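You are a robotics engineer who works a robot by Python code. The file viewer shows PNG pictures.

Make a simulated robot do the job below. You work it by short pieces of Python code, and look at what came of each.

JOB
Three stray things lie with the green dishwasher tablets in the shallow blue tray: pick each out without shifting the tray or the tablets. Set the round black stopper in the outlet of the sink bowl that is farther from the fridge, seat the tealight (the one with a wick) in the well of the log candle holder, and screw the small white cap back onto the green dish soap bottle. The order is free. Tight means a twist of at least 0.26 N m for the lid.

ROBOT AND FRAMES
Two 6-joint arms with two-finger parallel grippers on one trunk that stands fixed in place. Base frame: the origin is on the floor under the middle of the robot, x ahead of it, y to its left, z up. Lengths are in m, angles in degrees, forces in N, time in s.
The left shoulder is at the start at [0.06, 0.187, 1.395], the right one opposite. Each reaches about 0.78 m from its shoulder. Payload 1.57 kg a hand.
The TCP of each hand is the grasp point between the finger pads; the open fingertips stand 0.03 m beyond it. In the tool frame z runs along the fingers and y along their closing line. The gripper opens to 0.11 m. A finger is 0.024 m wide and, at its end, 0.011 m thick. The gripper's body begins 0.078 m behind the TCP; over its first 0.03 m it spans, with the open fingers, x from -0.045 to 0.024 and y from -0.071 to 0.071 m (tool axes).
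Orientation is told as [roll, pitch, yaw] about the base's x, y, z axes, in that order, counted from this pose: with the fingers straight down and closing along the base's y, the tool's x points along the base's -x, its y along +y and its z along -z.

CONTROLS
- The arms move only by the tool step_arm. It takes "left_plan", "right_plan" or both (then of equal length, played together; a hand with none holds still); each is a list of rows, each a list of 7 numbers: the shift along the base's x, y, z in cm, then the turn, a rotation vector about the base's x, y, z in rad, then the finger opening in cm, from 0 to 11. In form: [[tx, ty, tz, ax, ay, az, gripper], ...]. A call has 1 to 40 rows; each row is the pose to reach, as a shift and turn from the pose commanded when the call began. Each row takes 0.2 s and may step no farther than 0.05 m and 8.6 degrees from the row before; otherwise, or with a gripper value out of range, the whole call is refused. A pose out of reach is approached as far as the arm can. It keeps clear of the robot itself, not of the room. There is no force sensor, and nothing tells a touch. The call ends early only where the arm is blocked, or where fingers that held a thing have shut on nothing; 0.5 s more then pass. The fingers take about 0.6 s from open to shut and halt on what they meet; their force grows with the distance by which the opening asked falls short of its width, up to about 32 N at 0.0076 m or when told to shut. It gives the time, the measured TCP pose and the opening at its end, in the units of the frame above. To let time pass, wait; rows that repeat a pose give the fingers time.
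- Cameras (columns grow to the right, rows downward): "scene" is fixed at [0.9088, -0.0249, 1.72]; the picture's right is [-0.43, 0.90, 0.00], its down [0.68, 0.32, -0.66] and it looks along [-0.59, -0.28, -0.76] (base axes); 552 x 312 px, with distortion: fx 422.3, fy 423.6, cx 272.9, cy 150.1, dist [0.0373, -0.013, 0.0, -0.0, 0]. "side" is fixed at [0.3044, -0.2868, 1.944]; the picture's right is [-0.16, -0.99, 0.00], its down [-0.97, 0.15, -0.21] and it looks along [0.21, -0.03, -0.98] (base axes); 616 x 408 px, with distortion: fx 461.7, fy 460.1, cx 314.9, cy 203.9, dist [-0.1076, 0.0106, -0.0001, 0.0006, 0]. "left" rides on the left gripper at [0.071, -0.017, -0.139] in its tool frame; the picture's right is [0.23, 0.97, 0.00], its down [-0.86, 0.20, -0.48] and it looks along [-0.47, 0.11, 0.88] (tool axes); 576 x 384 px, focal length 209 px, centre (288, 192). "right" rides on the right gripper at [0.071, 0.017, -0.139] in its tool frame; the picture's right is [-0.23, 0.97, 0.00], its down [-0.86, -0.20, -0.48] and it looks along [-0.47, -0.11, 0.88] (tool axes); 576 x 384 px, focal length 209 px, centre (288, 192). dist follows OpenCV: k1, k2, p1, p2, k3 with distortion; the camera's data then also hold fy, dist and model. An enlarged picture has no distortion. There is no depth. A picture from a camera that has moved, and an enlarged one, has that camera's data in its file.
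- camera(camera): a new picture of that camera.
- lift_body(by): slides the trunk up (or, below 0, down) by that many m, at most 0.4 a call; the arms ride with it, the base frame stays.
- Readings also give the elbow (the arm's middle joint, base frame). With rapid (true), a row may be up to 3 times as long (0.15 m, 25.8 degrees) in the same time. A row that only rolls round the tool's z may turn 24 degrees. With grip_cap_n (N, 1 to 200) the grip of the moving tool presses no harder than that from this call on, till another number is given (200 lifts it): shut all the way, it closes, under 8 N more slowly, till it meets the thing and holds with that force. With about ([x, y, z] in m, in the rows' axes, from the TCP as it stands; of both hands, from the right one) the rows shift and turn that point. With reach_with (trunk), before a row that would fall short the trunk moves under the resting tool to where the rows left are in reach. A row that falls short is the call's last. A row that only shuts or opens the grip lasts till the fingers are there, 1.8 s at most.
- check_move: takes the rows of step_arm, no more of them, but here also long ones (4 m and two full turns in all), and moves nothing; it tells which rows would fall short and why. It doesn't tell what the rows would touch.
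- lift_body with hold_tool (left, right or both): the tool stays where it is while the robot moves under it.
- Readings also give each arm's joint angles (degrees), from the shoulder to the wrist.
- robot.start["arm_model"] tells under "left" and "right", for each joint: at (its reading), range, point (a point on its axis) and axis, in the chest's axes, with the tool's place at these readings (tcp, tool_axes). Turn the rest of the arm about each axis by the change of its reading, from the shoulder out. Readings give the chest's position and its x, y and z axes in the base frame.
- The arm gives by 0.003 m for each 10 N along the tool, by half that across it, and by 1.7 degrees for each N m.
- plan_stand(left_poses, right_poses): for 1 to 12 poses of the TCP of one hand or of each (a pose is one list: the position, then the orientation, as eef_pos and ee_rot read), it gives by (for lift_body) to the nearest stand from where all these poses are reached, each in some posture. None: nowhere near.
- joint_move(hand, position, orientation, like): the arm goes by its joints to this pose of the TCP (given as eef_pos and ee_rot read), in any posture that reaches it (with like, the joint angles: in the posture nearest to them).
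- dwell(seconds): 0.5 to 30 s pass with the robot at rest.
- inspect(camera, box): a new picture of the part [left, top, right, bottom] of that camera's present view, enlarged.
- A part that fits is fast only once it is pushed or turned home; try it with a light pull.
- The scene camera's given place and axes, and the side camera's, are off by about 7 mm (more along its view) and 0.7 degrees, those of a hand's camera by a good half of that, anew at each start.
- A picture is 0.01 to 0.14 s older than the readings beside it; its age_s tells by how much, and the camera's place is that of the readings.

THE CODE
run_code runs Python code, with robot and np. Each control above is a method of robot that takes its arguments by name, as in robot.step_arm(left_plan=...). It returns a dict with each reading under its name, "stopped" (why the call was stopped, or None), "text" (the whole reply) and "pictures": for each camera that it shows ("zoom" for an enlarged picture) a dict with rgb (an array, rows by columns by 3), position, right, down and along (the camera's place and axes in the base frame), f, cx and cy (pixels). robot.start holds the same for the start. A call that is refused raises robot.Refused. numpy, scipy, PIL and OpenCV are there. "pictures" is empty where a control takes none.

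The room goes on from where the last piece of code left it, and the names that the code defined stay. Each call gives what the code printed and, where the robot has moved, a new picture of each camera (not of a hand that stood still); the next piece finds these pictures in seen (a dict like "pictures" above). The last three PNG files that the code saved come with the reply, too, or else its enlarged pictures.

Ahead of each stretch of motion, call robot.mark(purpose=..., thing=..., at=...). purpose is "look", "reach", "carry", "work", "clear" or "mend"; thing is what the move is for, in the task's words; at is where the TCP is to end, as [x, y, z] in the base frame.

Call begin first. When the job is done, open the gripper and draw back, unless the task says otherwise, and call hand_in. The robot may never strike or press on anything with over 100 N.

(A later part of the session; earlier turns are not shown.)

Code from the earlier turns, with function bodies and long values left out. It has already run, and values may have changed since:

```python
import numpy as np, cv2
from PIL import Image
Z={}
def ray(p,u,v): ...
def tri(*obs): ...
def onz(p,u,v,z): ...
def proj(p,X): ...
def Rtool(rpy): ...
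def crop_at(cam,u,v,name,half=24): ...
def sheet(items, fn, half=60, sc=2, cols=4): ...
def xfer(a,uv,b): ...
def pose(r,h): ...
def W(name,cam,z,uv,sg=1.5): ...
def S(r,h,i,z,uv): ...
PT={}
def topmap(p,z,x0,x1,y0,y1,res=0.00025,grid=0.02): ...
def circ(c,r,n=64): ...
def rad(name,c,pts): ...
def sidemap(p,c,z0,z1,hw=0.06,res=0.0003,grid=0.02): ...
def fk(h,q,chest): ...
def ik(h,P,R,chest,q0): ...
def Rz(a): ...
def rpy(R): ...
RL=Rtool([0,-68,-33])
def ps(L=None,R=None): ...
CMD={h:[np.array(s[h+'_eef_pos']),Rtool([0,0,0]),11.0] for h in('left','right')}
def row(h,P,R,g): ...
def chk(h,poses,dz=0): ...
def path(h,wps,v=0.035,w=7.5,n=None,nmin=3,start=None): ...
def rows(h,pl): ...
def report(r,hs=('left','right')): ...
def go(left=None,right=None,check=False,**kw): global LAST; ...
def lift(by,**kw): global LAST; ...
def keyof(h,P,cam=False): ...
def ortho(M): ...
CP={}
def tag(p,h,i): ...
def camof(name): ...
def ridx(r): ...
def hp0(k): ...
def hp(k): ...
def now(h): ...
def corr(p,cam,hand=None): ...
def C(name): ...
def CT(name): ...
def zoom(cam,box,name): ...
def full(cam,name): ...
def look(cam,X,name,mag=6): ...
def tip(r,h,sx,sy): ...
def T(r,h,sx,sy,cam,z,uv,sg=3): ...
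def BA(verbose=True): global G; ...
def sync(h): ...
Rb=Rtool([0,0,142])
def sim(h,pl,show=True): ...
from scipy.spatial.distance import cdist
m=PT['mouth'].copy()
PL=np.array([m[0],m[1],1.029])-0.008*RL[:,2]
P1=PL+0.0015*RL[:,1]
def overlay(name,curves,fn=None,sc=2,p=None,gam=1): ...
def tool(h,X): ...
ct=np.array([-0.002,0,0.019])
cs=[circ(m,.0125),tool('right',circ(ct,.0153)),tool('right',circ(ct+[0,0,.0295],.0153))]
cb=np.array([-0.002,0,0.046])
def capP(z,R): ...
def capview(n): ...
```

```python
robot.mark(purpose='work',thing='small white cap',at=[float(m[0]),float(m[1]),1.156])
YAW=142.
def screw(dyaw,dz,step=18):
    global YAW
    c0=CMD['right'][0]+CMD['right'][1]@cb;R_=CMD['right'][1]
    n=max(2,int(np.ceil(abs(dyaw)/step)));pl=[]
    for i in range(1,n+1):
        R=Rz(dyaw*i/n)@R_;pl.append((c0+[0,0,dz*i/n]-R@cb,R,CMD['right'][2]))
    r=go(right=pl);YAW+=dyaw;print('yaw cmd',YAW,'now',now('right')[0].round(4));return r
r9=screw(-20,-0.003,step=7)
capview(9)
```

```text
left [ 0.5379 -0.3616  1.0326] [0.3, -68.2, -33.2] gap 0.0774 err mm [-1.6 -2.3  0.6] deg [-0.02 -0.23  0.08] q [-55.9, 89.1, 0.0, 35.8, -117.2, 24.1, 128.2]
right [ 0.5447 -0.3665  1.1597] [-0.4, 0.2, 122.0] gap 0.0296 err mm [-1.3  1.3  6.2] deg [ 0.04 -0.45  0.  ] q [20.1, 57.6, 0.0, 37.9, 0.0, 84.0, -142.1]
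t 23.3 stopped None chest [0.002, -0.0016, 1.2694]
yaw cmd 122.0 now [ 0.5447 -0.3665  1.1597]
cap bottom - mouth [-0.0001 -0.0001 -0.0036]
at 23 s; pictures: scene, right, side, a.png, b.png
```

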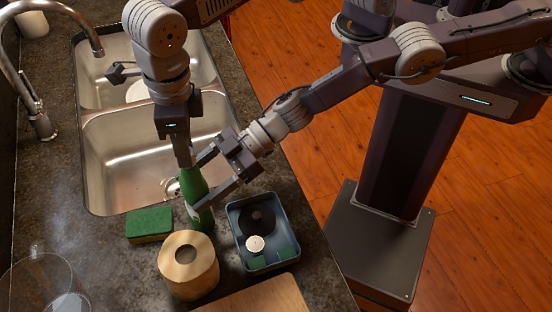

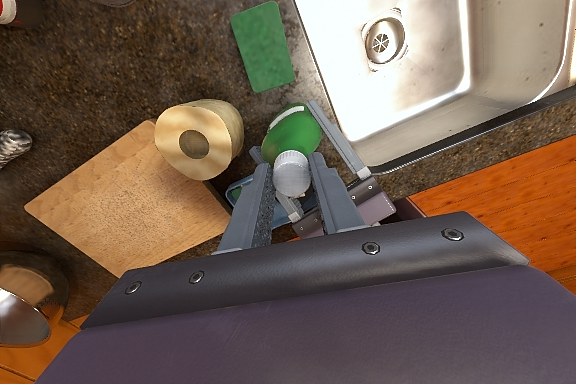

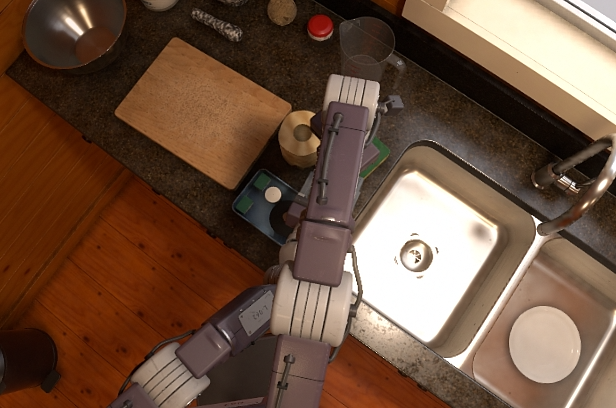

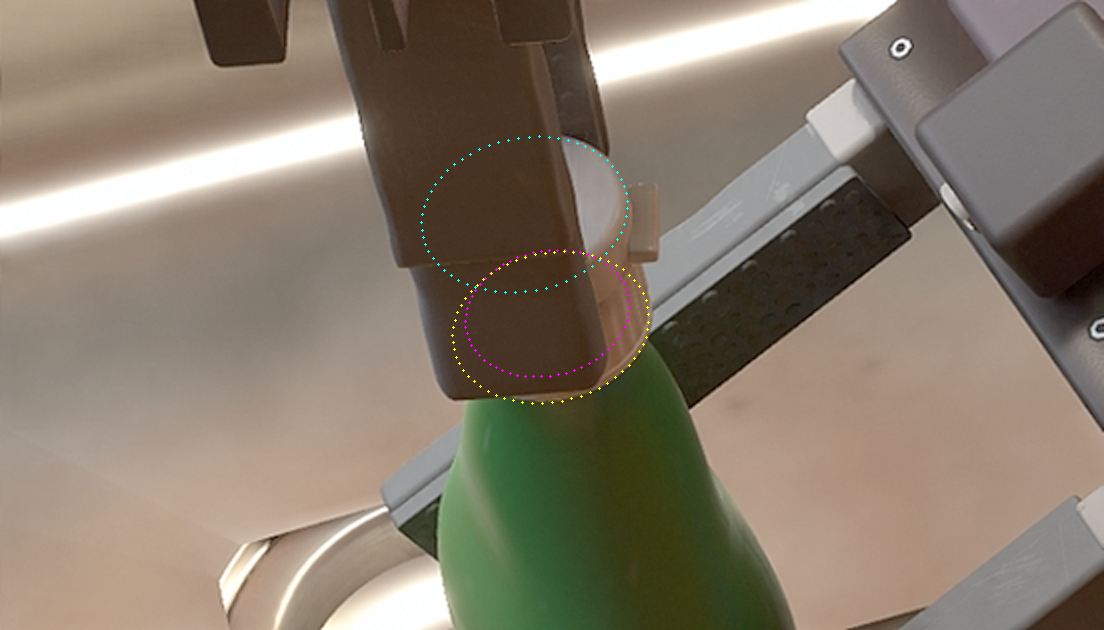

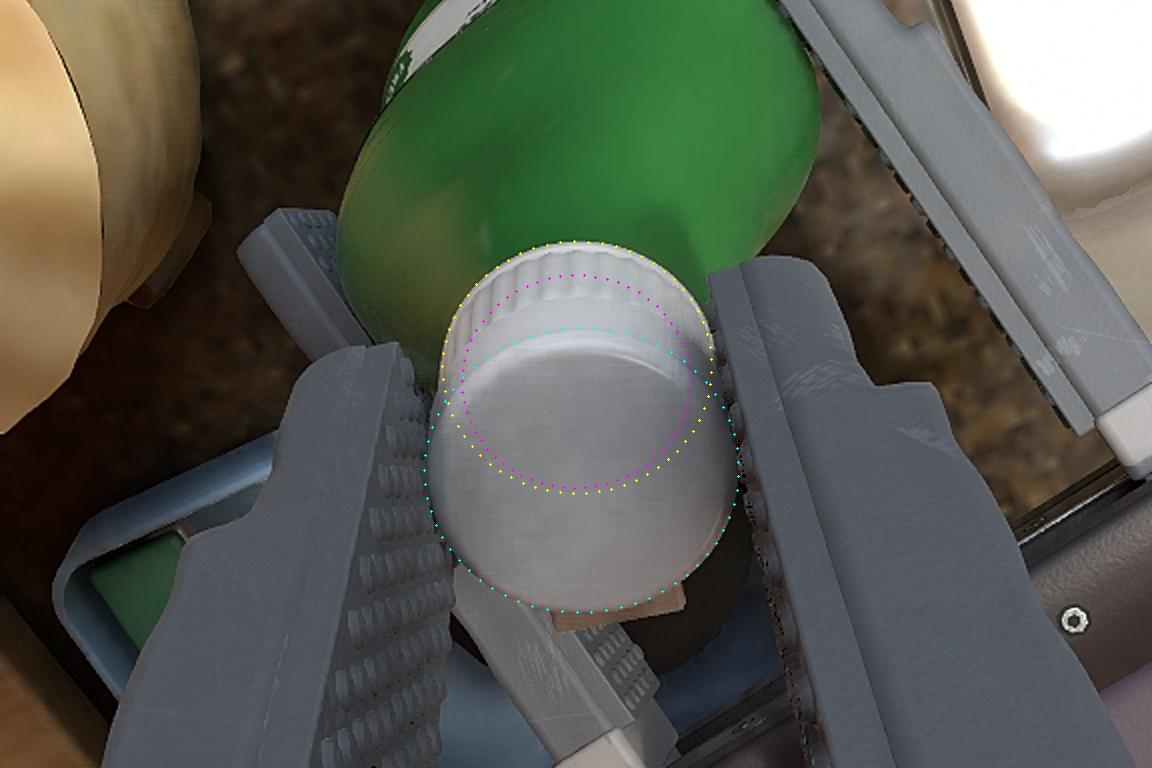

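```python
r10=screw(-180,0.0)
capview(10)
full('right','pan10_right');Image.fromarray(cv2.resize(Z['pan10_right']['rgb'],None,fx=2,fy=2,interpolation=cv2.INTER_CUBIC)).save('c.png')
```

```text
left [ 0.5381 -0.3598  1.034 ] [0.5, -68.1, -33.4] gap 0.0774 err mm [-1.4 -0.5  2. ] deg [ 0.1  -0.19  0.06] q [-56.0, 88.9, 0.0, 36.0, -116.9, 24.1, 127.9]
right [ 0.5427 -0.3637  1.1589] [-0.1, -0.1, -58.0] gap 0.0296 err mm [-1.1  0.7  5.4] deg [-0.14  0.03 -0.  ] q [19.8, 56.6, 0.0, 40.3, -0.1, 82.9, 38.2]
t 26.0 stopped None chest [0.0021, -0.0012, 1.2693]
yaw cmd -58.0 now [ 0.5427 -0.3637  1.1589]
cap bottom - mouth [-0.0013  0.0002 -0.0047]
at 26 s; pictures: scene, right, side, a.png, b.png, c.png
```

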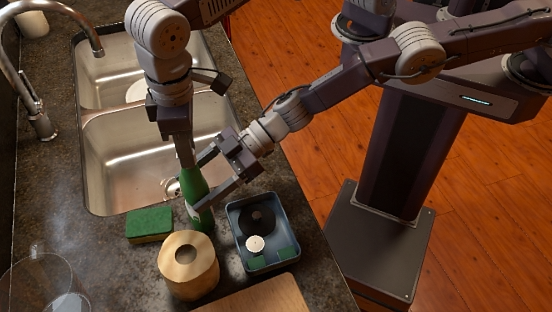

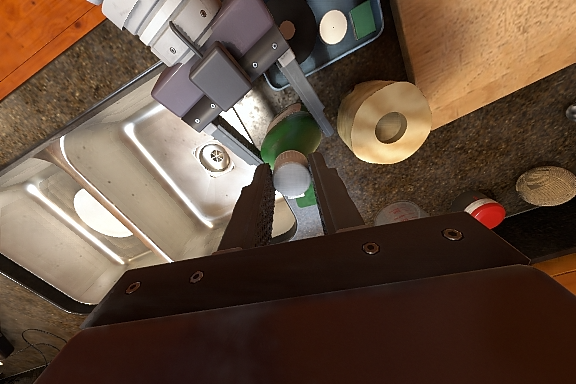

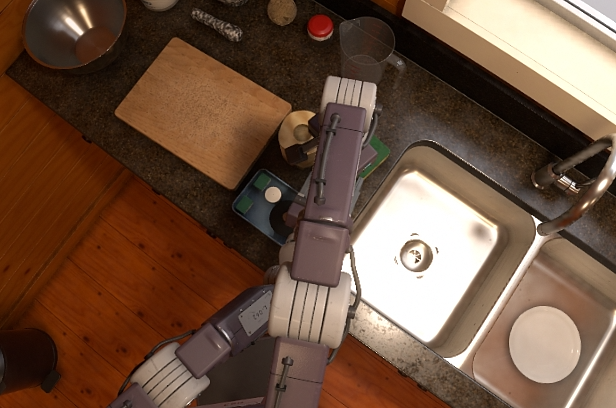

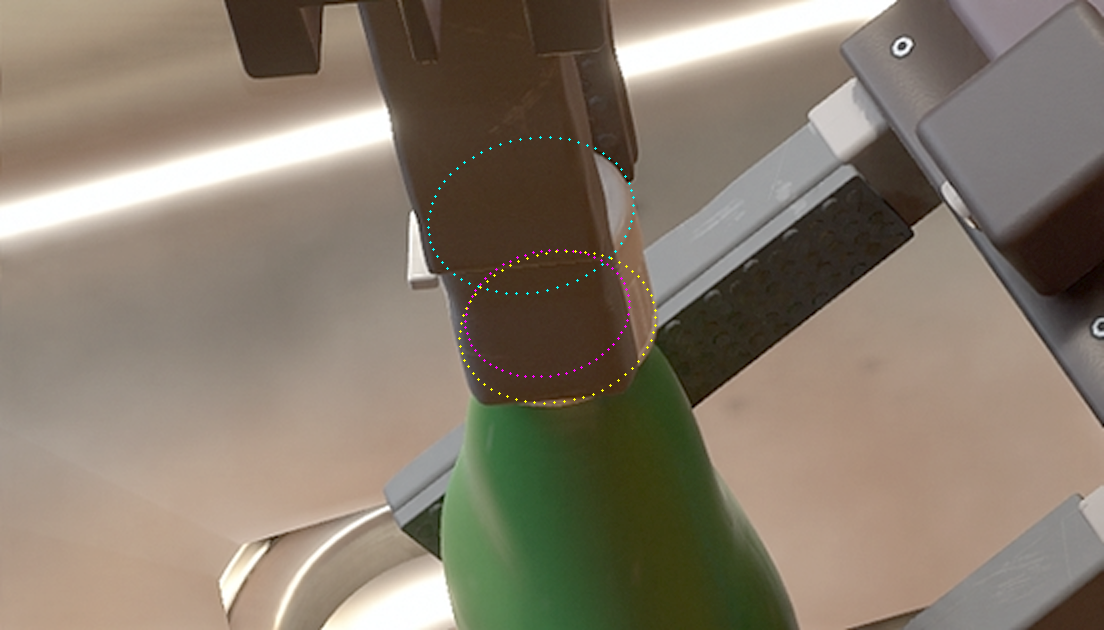

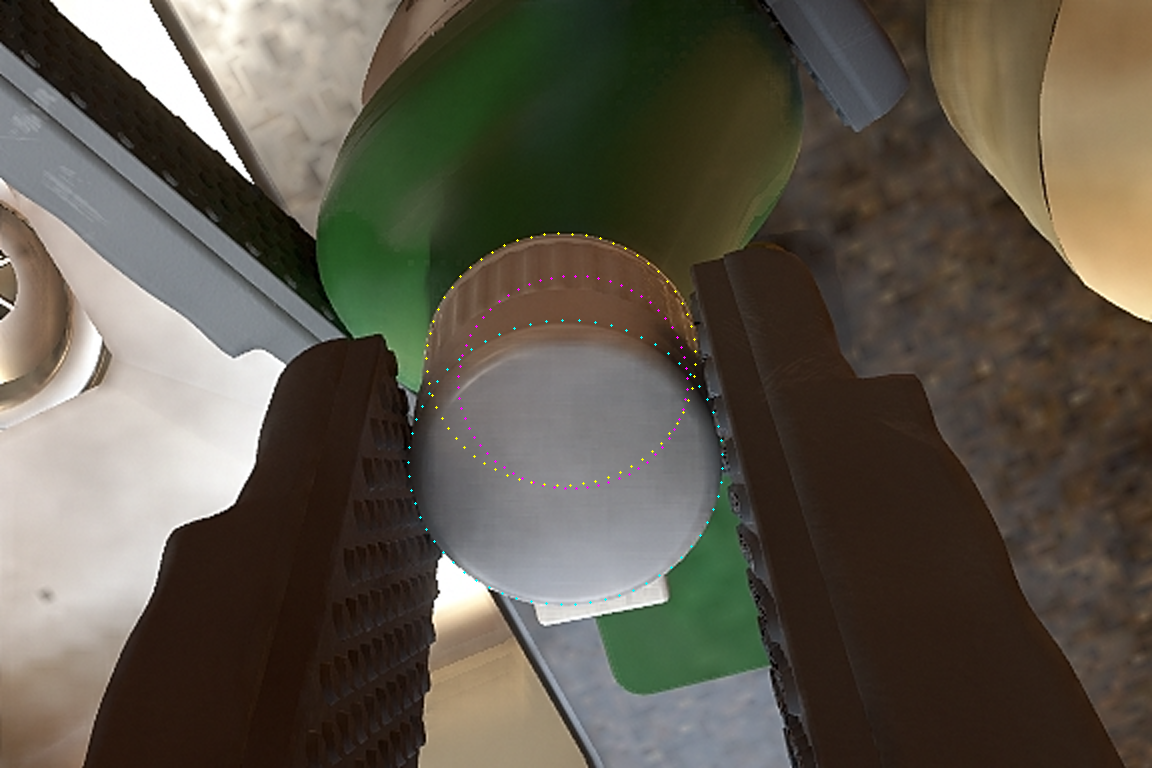

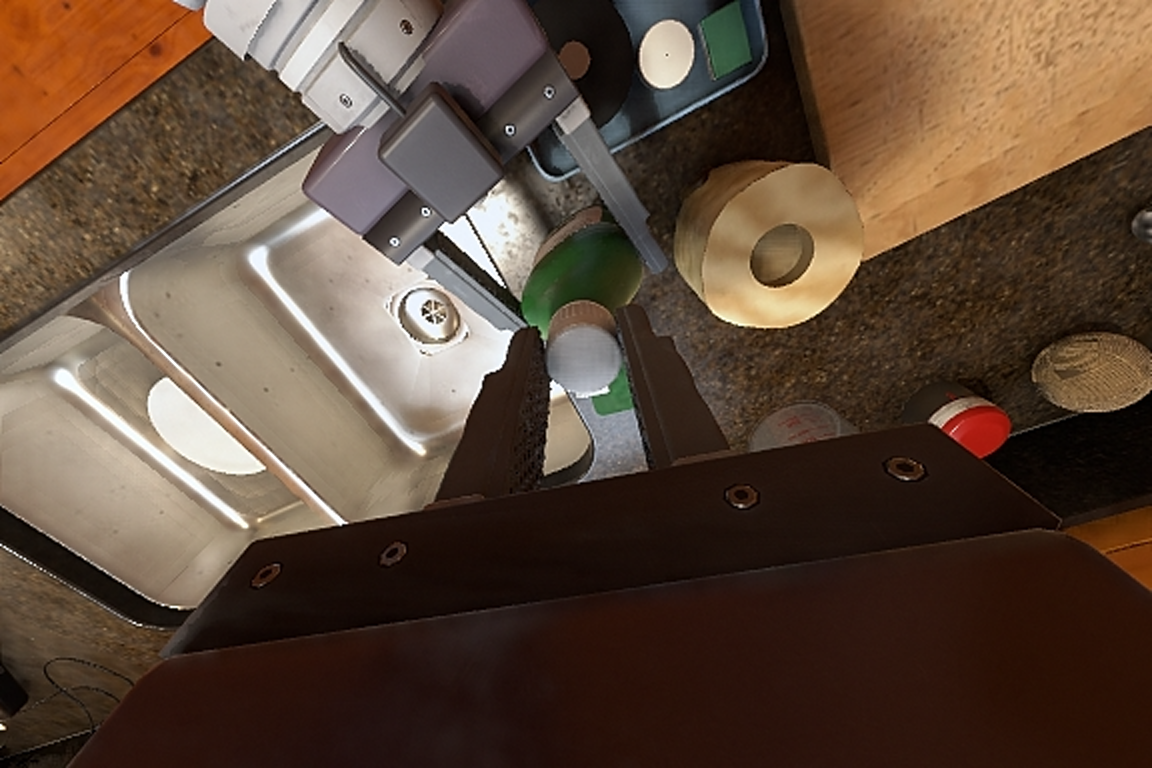

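```python
items=[look('right',PT['well'],'well10_right'),look('right',PT['wick'],'wick10_right'),look('right',PT['drain'],'drain10_right'),look('right',PT['knob'],'knob10_right')]
sheet(items,'sheet.png',half=110,sc=2,cols=2)
r11=screw(-45,0.0,step=15)
zoom('right',[220,120,364,216],'f11_right');Image.fromarray(Z['f11_right']['rgb']).save('b.png')
full('right','pan11_right');Image.fromarray(cv2.resize(Z['pan11_right']['rgb'],None,fx=2,fy=2,interpolation=cv2.INTER_CUBIC)).save('c.png')
```

```text
left [ 0.5383 -0.3598  1.034 ] [0.5, -68.0, -33.2] gap 0.0774 err mm [-1.2 -0.5  2. ] deg [ 0.16 -0.1   0.26] q [-55.9, 88.9, 0.0, 36.1, -116.9, 24.1, 127.9]
right [ 0.5438 -0.3629  1.1572] [-0.1, 0.1, -102.7] gap 0.0296 err mm [-1.5  1.3  3.7] deg [0.12 0.08 0.3 ] q [19.8, 57.5, 0.0, 38.7, 0.0, 83.7, 83.0]
t 27.1 stopped None chest [0.0022, -0.0014, 1.2693]
yaw cmd -103.0 now [ 0.5438 -0.3629  1.1572]
at 27 s; pictures: scene, right, side, sheet.png, b.png, c.png
```

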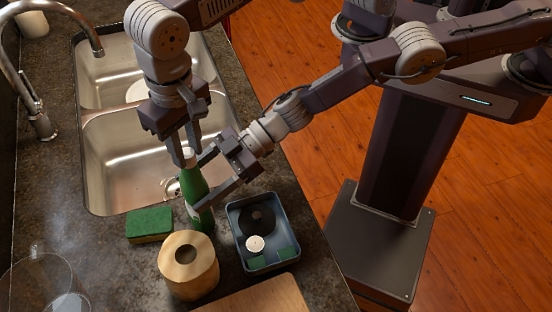

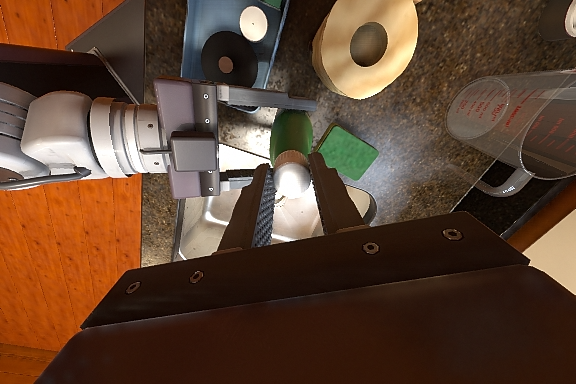

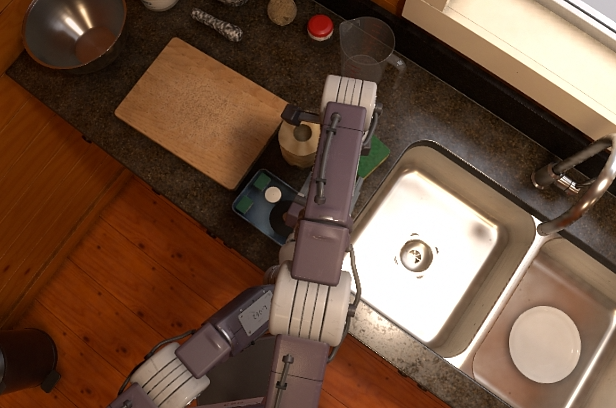

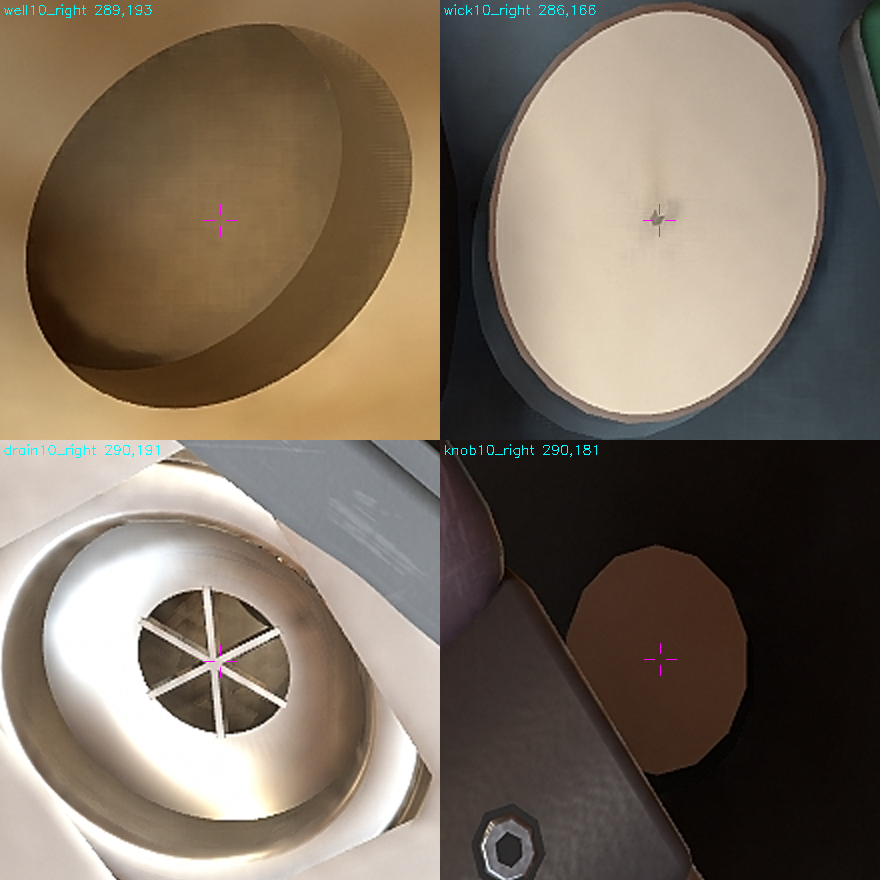

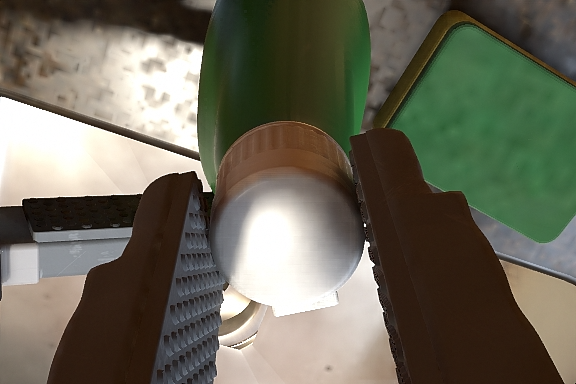

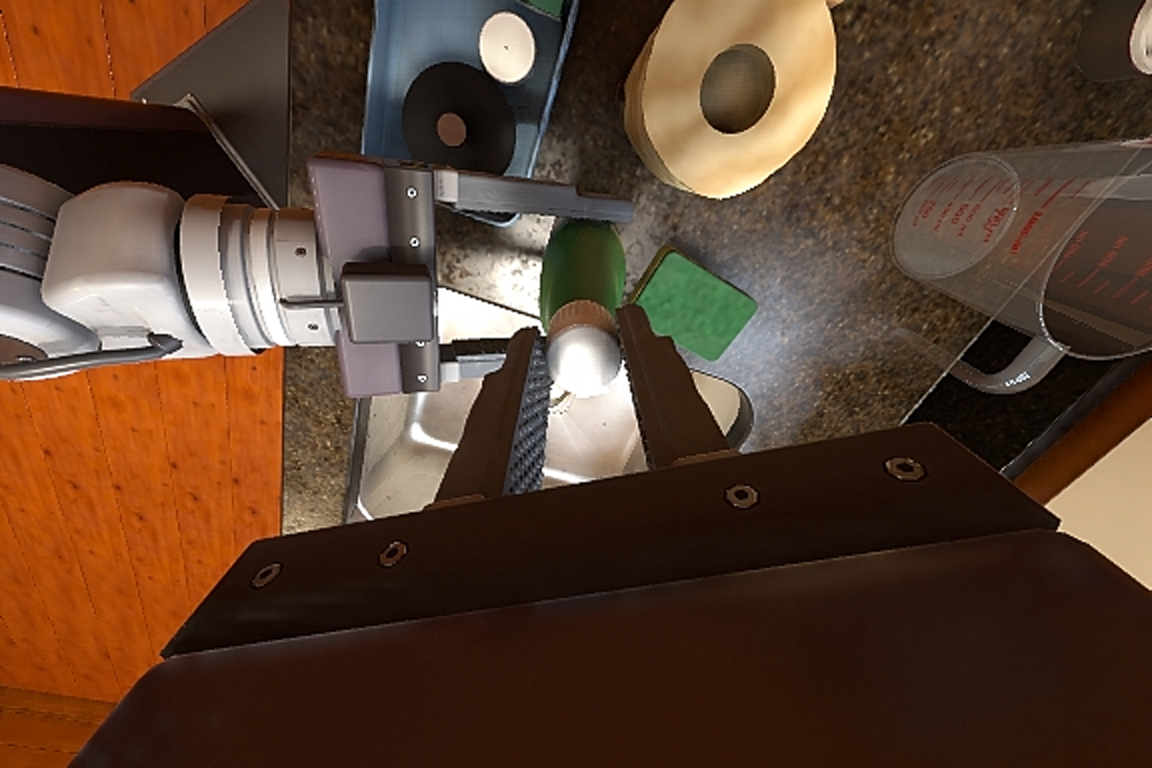

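```python
W('well','right','well10_right',(288.7,191),3);W('wick','right','wick10_right',(284.5,164),3);W('drain','right','drain10_right',(287.3,192.5));W('knob','right','knob10_right',(288,181),2)
r12=screw(-14,0.0,step=7)
zoom('right',[220,120,364,216],'f12_right');Image.fromarray(np.hstack([Z['f11_right']['rgb'],Z['f12_right']['rgb']])).save('b.png')
print(rpy(CP[('right',ridx(r11))][1]),rpy(CP[('right',ridx(r12))][1]))
```

```text
left [ 0.5382 -0.36    1.034 ] [0.5, -68.0, -33.8] gap 0.0775 err mm [-1.3 -0.7  2. ] deg [ 0.16 -0.1  -0.34] q [-55.8, 88.8, 0.0, 36.2, -117.8, 23.7, 128.5]
right [ 0.544  -0.3632  1.1571] [0.2, 0.1, -116.3] gap 0.0296 err mm [-1.8  1.1  3.6] deg [-0.   -0.22  0.7 ] q [19.9, 57.5, 0.0, 38.6, 0.1, 83.6, 96.4]
t 27.8 stopped None chest [0.0018, -0.0016, 1.2699]
yaw cmd -117.0 now [ 0.544  -0.3632  1.1571]
[ 8.46349975e-02  1.12022314e-01 -1.02716213e+02] [   0.14548414    0.16221572 -116.2789181 ]
at 28 s; pictures: scene, right, side, b.png
```

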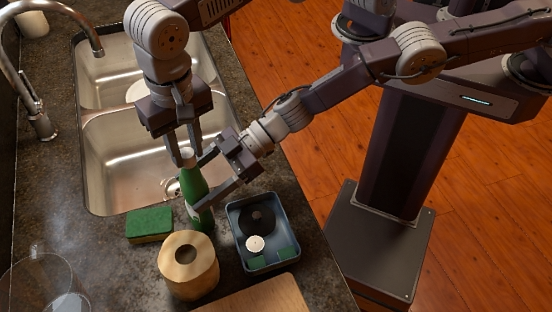

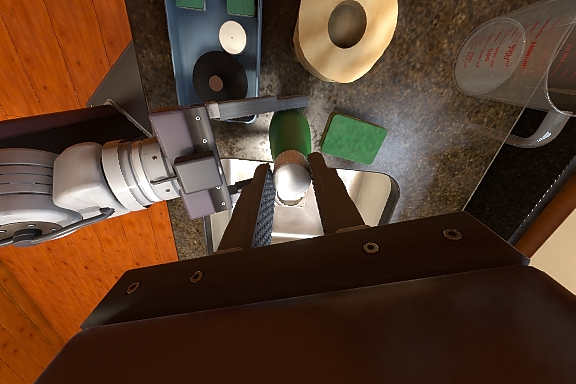

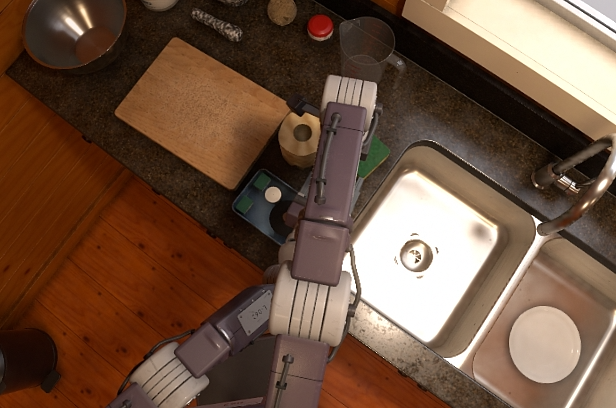

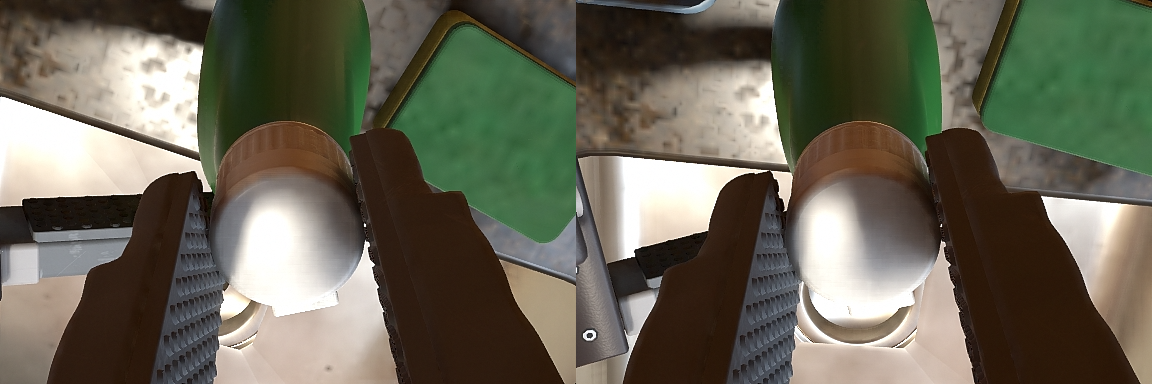

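```python
r13=screw(-6,0.0,step=3)
zoom('right',[220,120,364,216],'f13_right');Image.fromarray(np.hstack([Z['f11_right']['rgb'],Z['f13_right']['rgb']])).save('b.png')
print(rpy(CP[('right',ridx(r13))][1]))
zoom('left',[130,10,450,260],'bottle13_left')
Image.fromarray(np.hstack([Z['bottle6_left']['rgb'],Z['bottle13_left']['rgb']])).save('c.png')
look('scene',m,'m13_scene');overlay('m13_scene',[],'a.png',gam=.7);
```

```text
left [ 0.5381 -0.36    1.0341] [0.6, -68.0, -34.1] gap 0.0775 err mm [-1.4 -0.7  2.1] deg [ 0.19 -0.12 -0.54] q [-55.7, 88.8, 0.0, 36.3, -118.2, 23.4, 128.8]
right [ 0.5438 -0.3633  1.1571] [0.3, 0.3, -121.9] gap 0.0296 err mm [-2.2  1.1  3.6] deg [ 0.09 -0.41  1.1 ] q [19.9, 57.3, 0.0, 39.1, 0.1, 83.3, 102.0]
t 28.5 stopped None chest [0.0015, -0.0014, 1.2699]
yaw cmd -123.0 now [ 0.5438 -0.3633  1.1571]
[   0.19566579    0.21770517 -121.92946218]
at 28 s; pictures: scene, right, side, b.png, c.png, a.png
```

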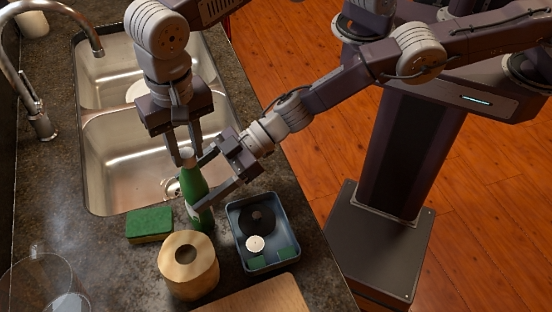

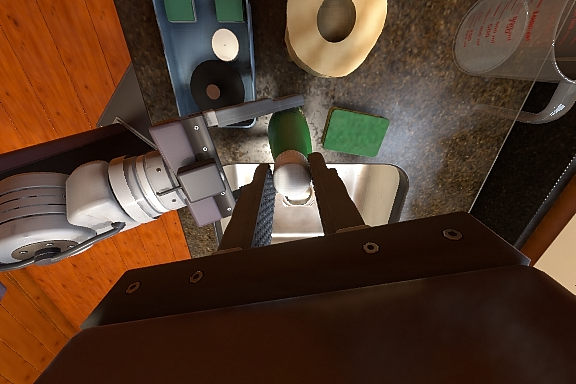

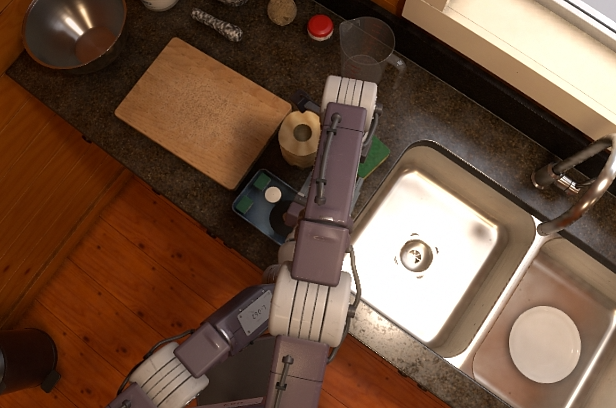

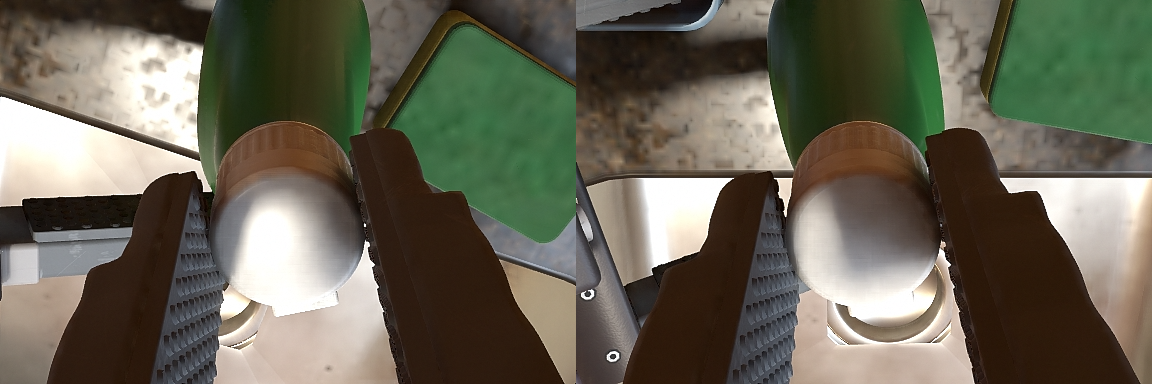

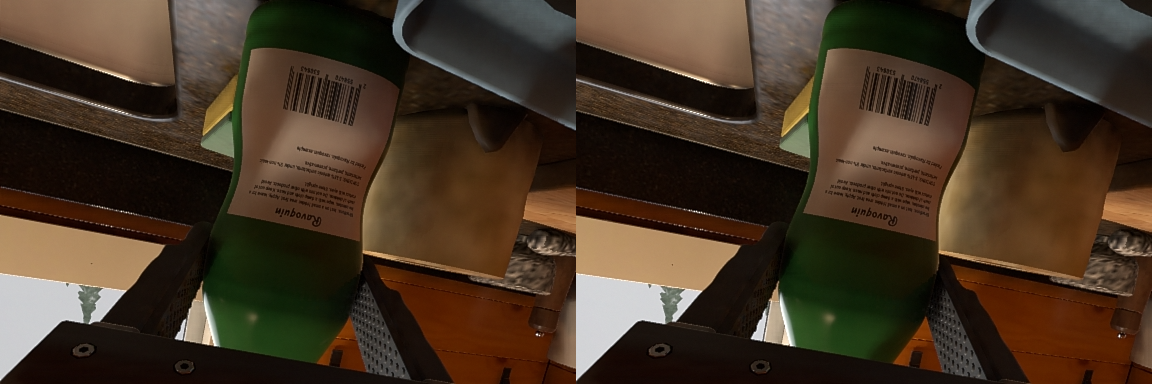

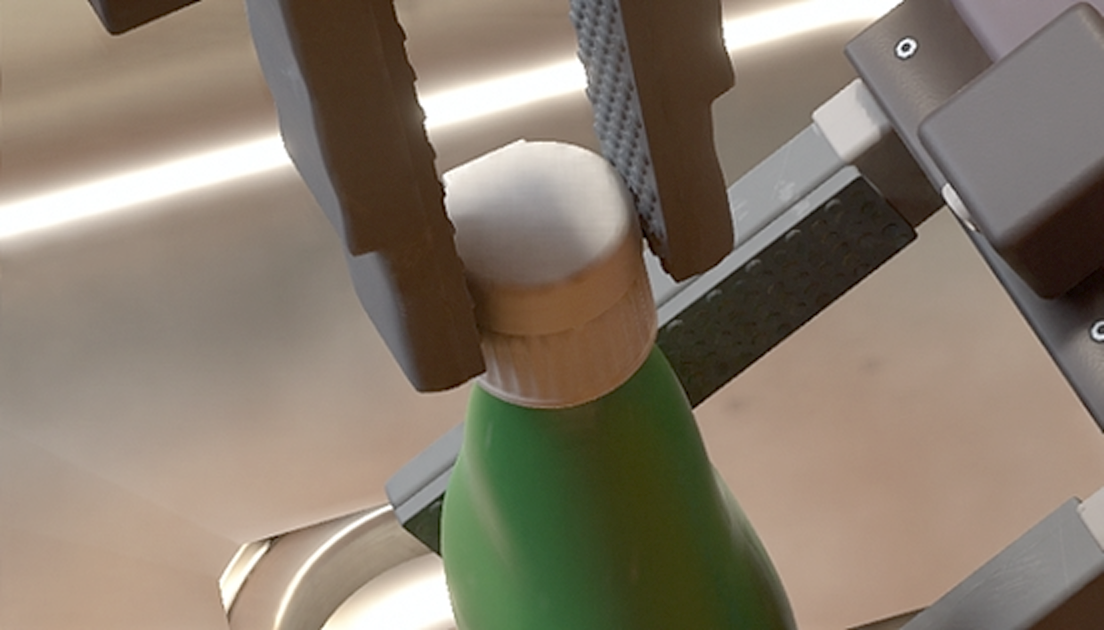

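```python
Pr,Rr=now('right');Rr=Rtool([0,0,-122.3]);Pr=CMD['right'][0]+[0,0,0.003]
plR=[(Pr,Rr,4.7)]+path('right',[(Pr+[-0.002,0.001,0.022],Rr,4.7),([0.535,-0.335,1.19],Rtool([0,0,-80]),4.7)],v=0.015,w=4,start=(Pr,Rr,4.7))
Pl=CMD['left'][0]
plL=[(Pl,RL,6.5),(Pl,RL,9.8)]+path('left',[(Pl-0.07*RL[:,2],RL,9.8),([0.43,-0.19,1.08],Rtool([0,-50,-18]),9.8),([0.42,0.0,1.11],Rtool([0,-30,-4]),9.8)],v=0.033,w=5,start=(Pl,RL,9.8))
a=sim('left',plL);b=sim('right',plR,False)
b+=[b[-1]]*(len(a)-len(b))
print([float(round(cdist(x,y).min(),3)) for x,y in zip(a,b)],len(plR))
print(go(left=plL,right=plR,check=True))
```

```text
[ 0.539 -0.359  1.032] [ -56.   91.    0.   32. -113.   23.  124.] 0.0
[ 0.539 -0.359  1.032] [ -56.   91.    0.   32. -113.   23.  124.] 0.0
[ 0.533 -0.356  1.035] [ -56.   87.    0.   40. -121.   25.  132.] 0.0
[ 0.513 -0.346  1.045] [ -57.   79.    0.   56. -131.   30.  145.] 0.0
[ 0.491 -0.33   1.056] [ -59.   72.    0.   70. -137.   36.  153.] 0.0
[ 0.475 -0.311  1.062] [ -60.   67.    0.   79. -135.   38.  154.] 0.0
[ 0.461 -0.288  1.067] [ -60.   62.    0.   86. -130.   38.  153.] 0.0
[ 0.449 -0.261  1.071] [ -61.   57.    0.   93. -126.   37.  153.] 0.0
[ 0.439 -0.233  1.074] [ -61.   52.    0.  100. -121.   36.  151.] 0.0
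[ 0.432 -0.205  1.078] [ -60.   48.    0.  105. -116.   34.  149.] 0.0
[ 0.429 -0.177  1.082] [ -58.   44.    0.  109. -113.   32.  146.] 0.0
[ 0.426 -0.149  1.087] [ -56.   40.    0.  113. -110.   30.  144.] 0.0
[ 0.424 -0.121  1.091] [ -53.   36.    0.  117. -107.   27.  141.] 0.0
[ 0.422 -0.091  1.096] [ -50.   33.    0.  120. -103.   24.  137.] 0.0
[ 0.421 -0.061  1.1  ] [-46.  29.   0. 123. -97.  21. 129.] 0.0
[ 0.42  -0.031  1.105] [-42.  26.   0. 125. -87.  18. 118.] 0.0
[ 0.42  -0.008  1.109] [-38.  24.   0. 126. -78.  17. 107.] 0.0
[0.42 0.   1.11] [-37.  23.   0. 127. -74.  16. 103.] 0.0
[0.091, 0.095, 0.105, 0.11, 0.112, 0.117, 0.127, 0.127, 0.13, 0.137, 0.148, 0.163, 0.179, 0.197, 0.217, 0.238, 0.256, 0.262] 17
(18, 'every row is in reach')
at 28 s; pictures: scene, side
```

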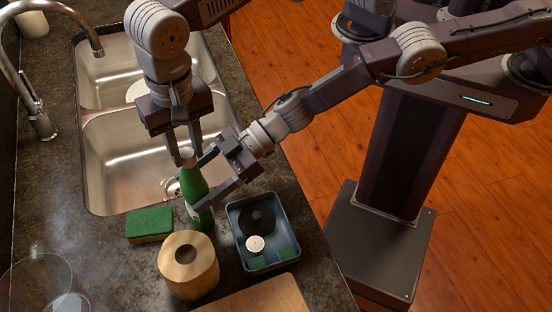

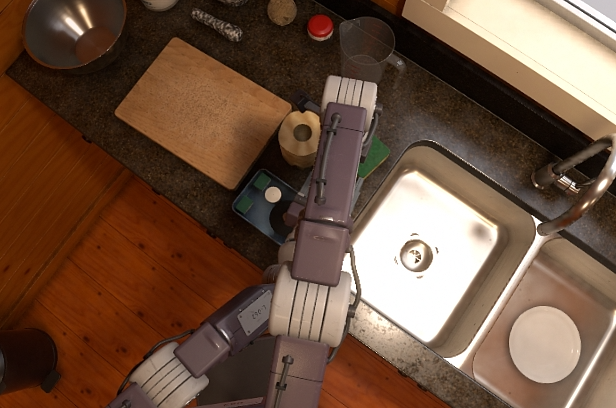

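```python
plL=[(Pl,RL,6.5)]+[(Pl,RL,10.2)]*3+path('left',[(Pl-0.035*RL[:,2],RL,10.2),(Pl-0.07*RL[:,2],RL,10.2),([0.43,-0.19,1.08],Rtool([0,-50,-18]),10.2),([0.42,0.0,1.11],Rtool([0,-30,-4]),10.2)],v=0.033,w=5,start=(Pl,RL,10.2))
robot.mark(purpose='clear',thing='small white cap and green dish soap bottle',at=[0.535,-0.335,1.19])
r14=go(left=plL,right=plR)
zoom('right',[0,230,160,384],'fr14_right');overlay('fr14_right',[],'c.png',gam=.7)
look('scene',m-[0,0,.06],'m14_scene',3);overlay('m14_scene',[],'a.png',gam=.8);
```

```text
left [0.4183 0.0014 1.1116] [0.4, -30.4, -4.4] gap 0.1024 err mm [-1.7  1.4  1.6] deg [ 0.32 -0.42 -0.2 ] q [-37.2, 22.1, 0.0, 127.5, -75.5, 16.8, 104.0]
right [ 0.5324 -0.3338  1.1911] [0.0, 0.2, -80.1] gap 0.0468 err mm [-2.6  1.2  1.1] deg [ 0.2   0.03 -0.1 ] q [17.1, 49.9, 0.0, 46.3, 0.0, 83.9, 62.9]
t 33.4 stopped None chest [0.0021, -0.0011, 1.2699]
at 33 s; pictures: scene, right, left, side, c.png, a.png
```

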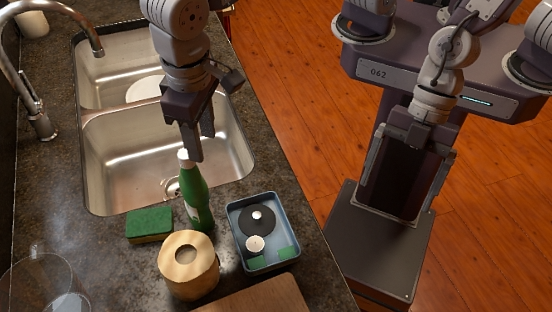

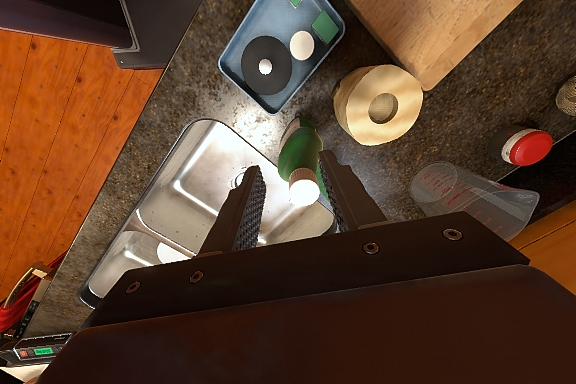

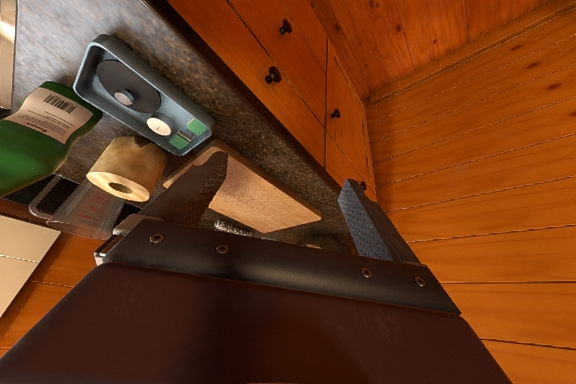

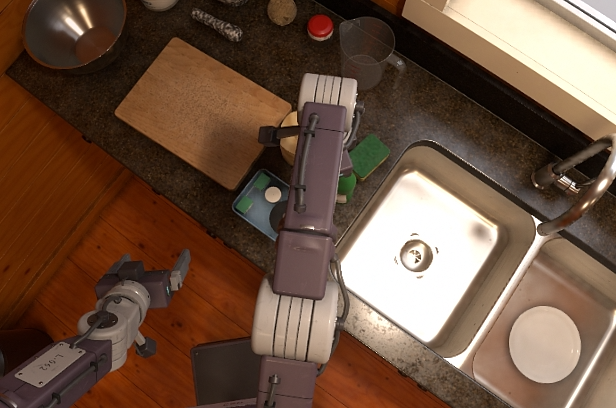

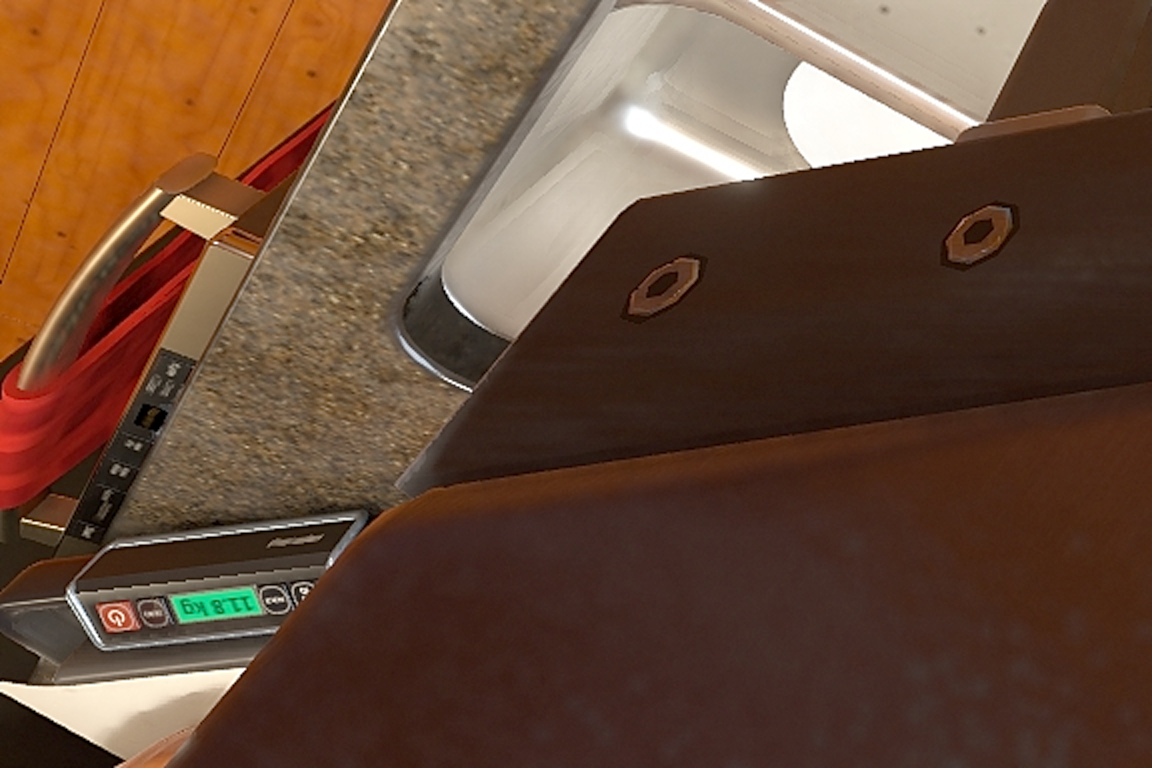

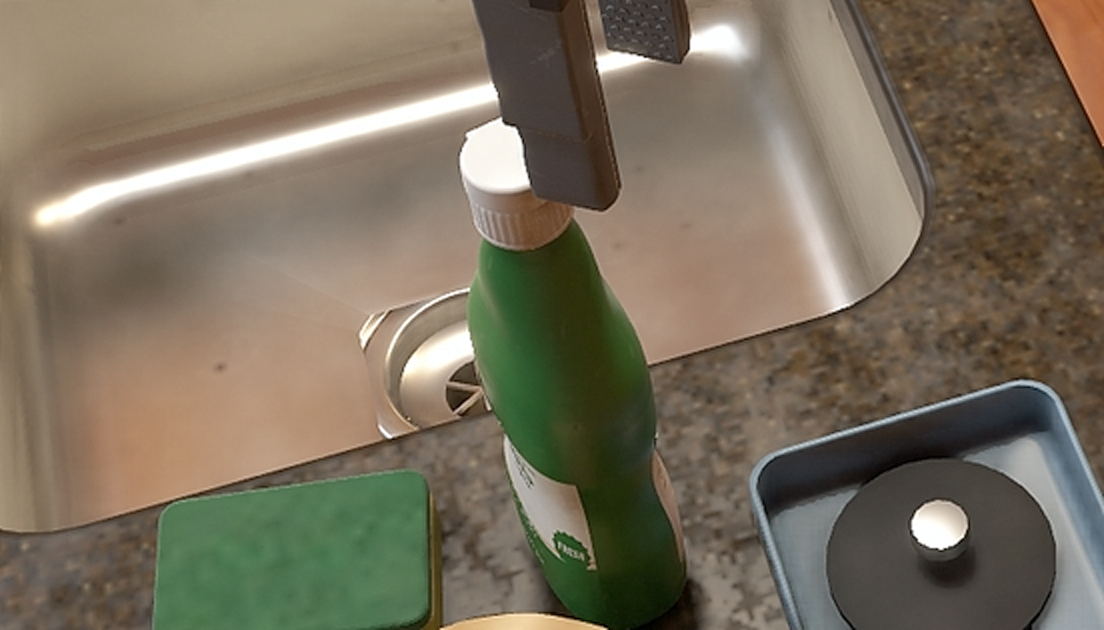

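```python
BA()
def handpts(P,R,g):
    pts=[]
    def box(x0,x1,y0,y1,z0,z1,d=0.006):
        return np.stack(np.meshgrid(*[np.linspace(a,b,int(abs(b-a)/d)+2) for a,b in((x0,x1),(y0,y1),(z0,z1))]),-1).reshape(-1,3)
    g=g/200
    for sg in(-1,1):
        pts+=[box(-.012,.012,sg*g,sg*(g+.011),.008,.03),box(-.012,.012,sg*g,sg*(g+.017),-.078,.008)]
    pts+=[box(-.026,.026,-.062,.062,-.14,-.078),box(-.047,0,-.022,.022,-.125,-.078),box(.045,.105,-.012,.048,-.18,-.125),box(-.04,.04,-.04,.04,-.25,-.14,.01)]
    return P+np.vstack(pts)@R.T
def bottle_clear(X):
    r=np.interp(X[:,2],[.91,1.045,1.105,1.11,1.14],[.04,.04,.014,.02,.02])
    dr=np.linalg.norm(X[:,:2]-m[:2],axis=1)-r;dz=X[:,2]-1.14
    return float(np.where(dz>0,np.hypot(np.maximum(dr,0),dz),dr).min().round(3))
tl=PT['wick'].copy();well=PT['well'].copy()
Rt=Rtool([0,-22,-5])
cpt=np.array([0.004,0,0.03])   # where the pad's end crosses the tealight's side
Pt=tl+[0,0,-0.007]-Rt@cpt
print(Pt)
sync('right')
plA=path('right',[([0.535,-0.262,1.15],Rtool([0,-8,-38]),4.5),([0.543,-0.226,1.06],Rtool([0,-20,-8]),4.5),(Pt+[0,0,0.028],Rt,4.5)],v=0.03,w=7)
print([bottle_clear(handpts(*x)) for x in plA]);print(go(right=plA,check=True))
X=handpts(Pt,Rt,4.5);X=X[X[:,2]<0.942]
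overlay('side_tray',[X[X[:,2]>=0.928],X[X[:,2]<0.928]],'a.png');overlay('tray2_right',[X[X[:,2]>=0.928],X[X[:,2]<0.928]],'b.png')
overlay('wick4_left',[circ(tl,.0187),circ(tl-[0,0,.016],.0187)],'c.png');
```

```text
scene [  4.8   6.1 -16.8] [-0.77  0.12 -0.08] sd [1.7 2.5 1.8] [0.16 0.11 0.1 ]
side [-1.9  0.6  0.1] [ 0.22 -0.28  0.09] sd [1.9 2.1 3.2] [0.12 0.1  0.12]
left [ 3.  -4.1 -1.4] [ 0.11 -0.35  0.35] sd [0.3 0.5 0.7] [0.1  0.09 0.08]
right [-3.5 -0.9 11.3] [-0.29  0.25 -0.11] sd [0.3 0.5 0.7] [0.09 0.07 0.08]
G [ 0.0116  0.03    0.0228  0.0464  0.0255 -0.0863  0.0008]
boltL [0.1914 0.1709 0.2407] [1.7 1.8 5. ]
boltR [ 0.1909 -0.1707  0.2408] [1.6 0.9 5. ]
cap [ 0.523  -0.1915  0.945 ] [0.7 0.7 1.8]
drain [ 0.3856 -0.5686  0.6789] [0.8 1.1 2. ]
knob [ 0.5001 -0.2491  0.9443] [0.5 0.4 0.8]
mouth [ 0.5449 -0.3646  1.1174] [0.6 0.6 1. ]
well [ 0.6652 -0.3107  1.0072] [0.7 0.6 1. ]
wick [ 0.5577 -0.2246  0.9333] [0.5 0.5 0.9]
('right', 2) [ 0.5191 -0.1875  1.005 ] vs ee [0.4 1.4 0.4] vs cam [-0.8 -0.6 -0.1] [0.   0.   0.01]
('right', 3) [ 0.5248 -0.1918  0.9633] vs ee [ 0.5  0.7 -0.1] vs cam [-0.4  0.6 -0.3] [ 0. -0.  0.]
('right', 4) [ 0.5472 -0.3681  1.1804] vs ee [0.2 0.3 0.4] vs cam [-1.  -0.6 -1.2] [-0.02  0.02  0.01]
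('left', 4) [ 0.4851 -0.3235  1.0539] vs ee [ 0.  -0.  -0.8] vs cam [-0.4 -0.9  1.1] [-0.    0.    0.01]
('right', 10) [ 0.5426 -0.3627  1.1585] vs ee [-0.1  1.  -0.4] vs cam [ 0.4 -1.1 -0.2] [ 0.03 -0.03 -0.01]
rms 0.21961932106981694
[ 0.55015104 -0.22390935  0.95564286]
[0.023, 0.028, 0.029, 0.032, 0.035, 0.039, 0.044, 0.048, 0.054, 0.061, 0.065, 0.062, 0.059, 0.059, 0.06, 0.052, 0.049]
(17, 'every row is in reach')
at 33 s; pictures: scene, side, a.png, b.png, c.png
```

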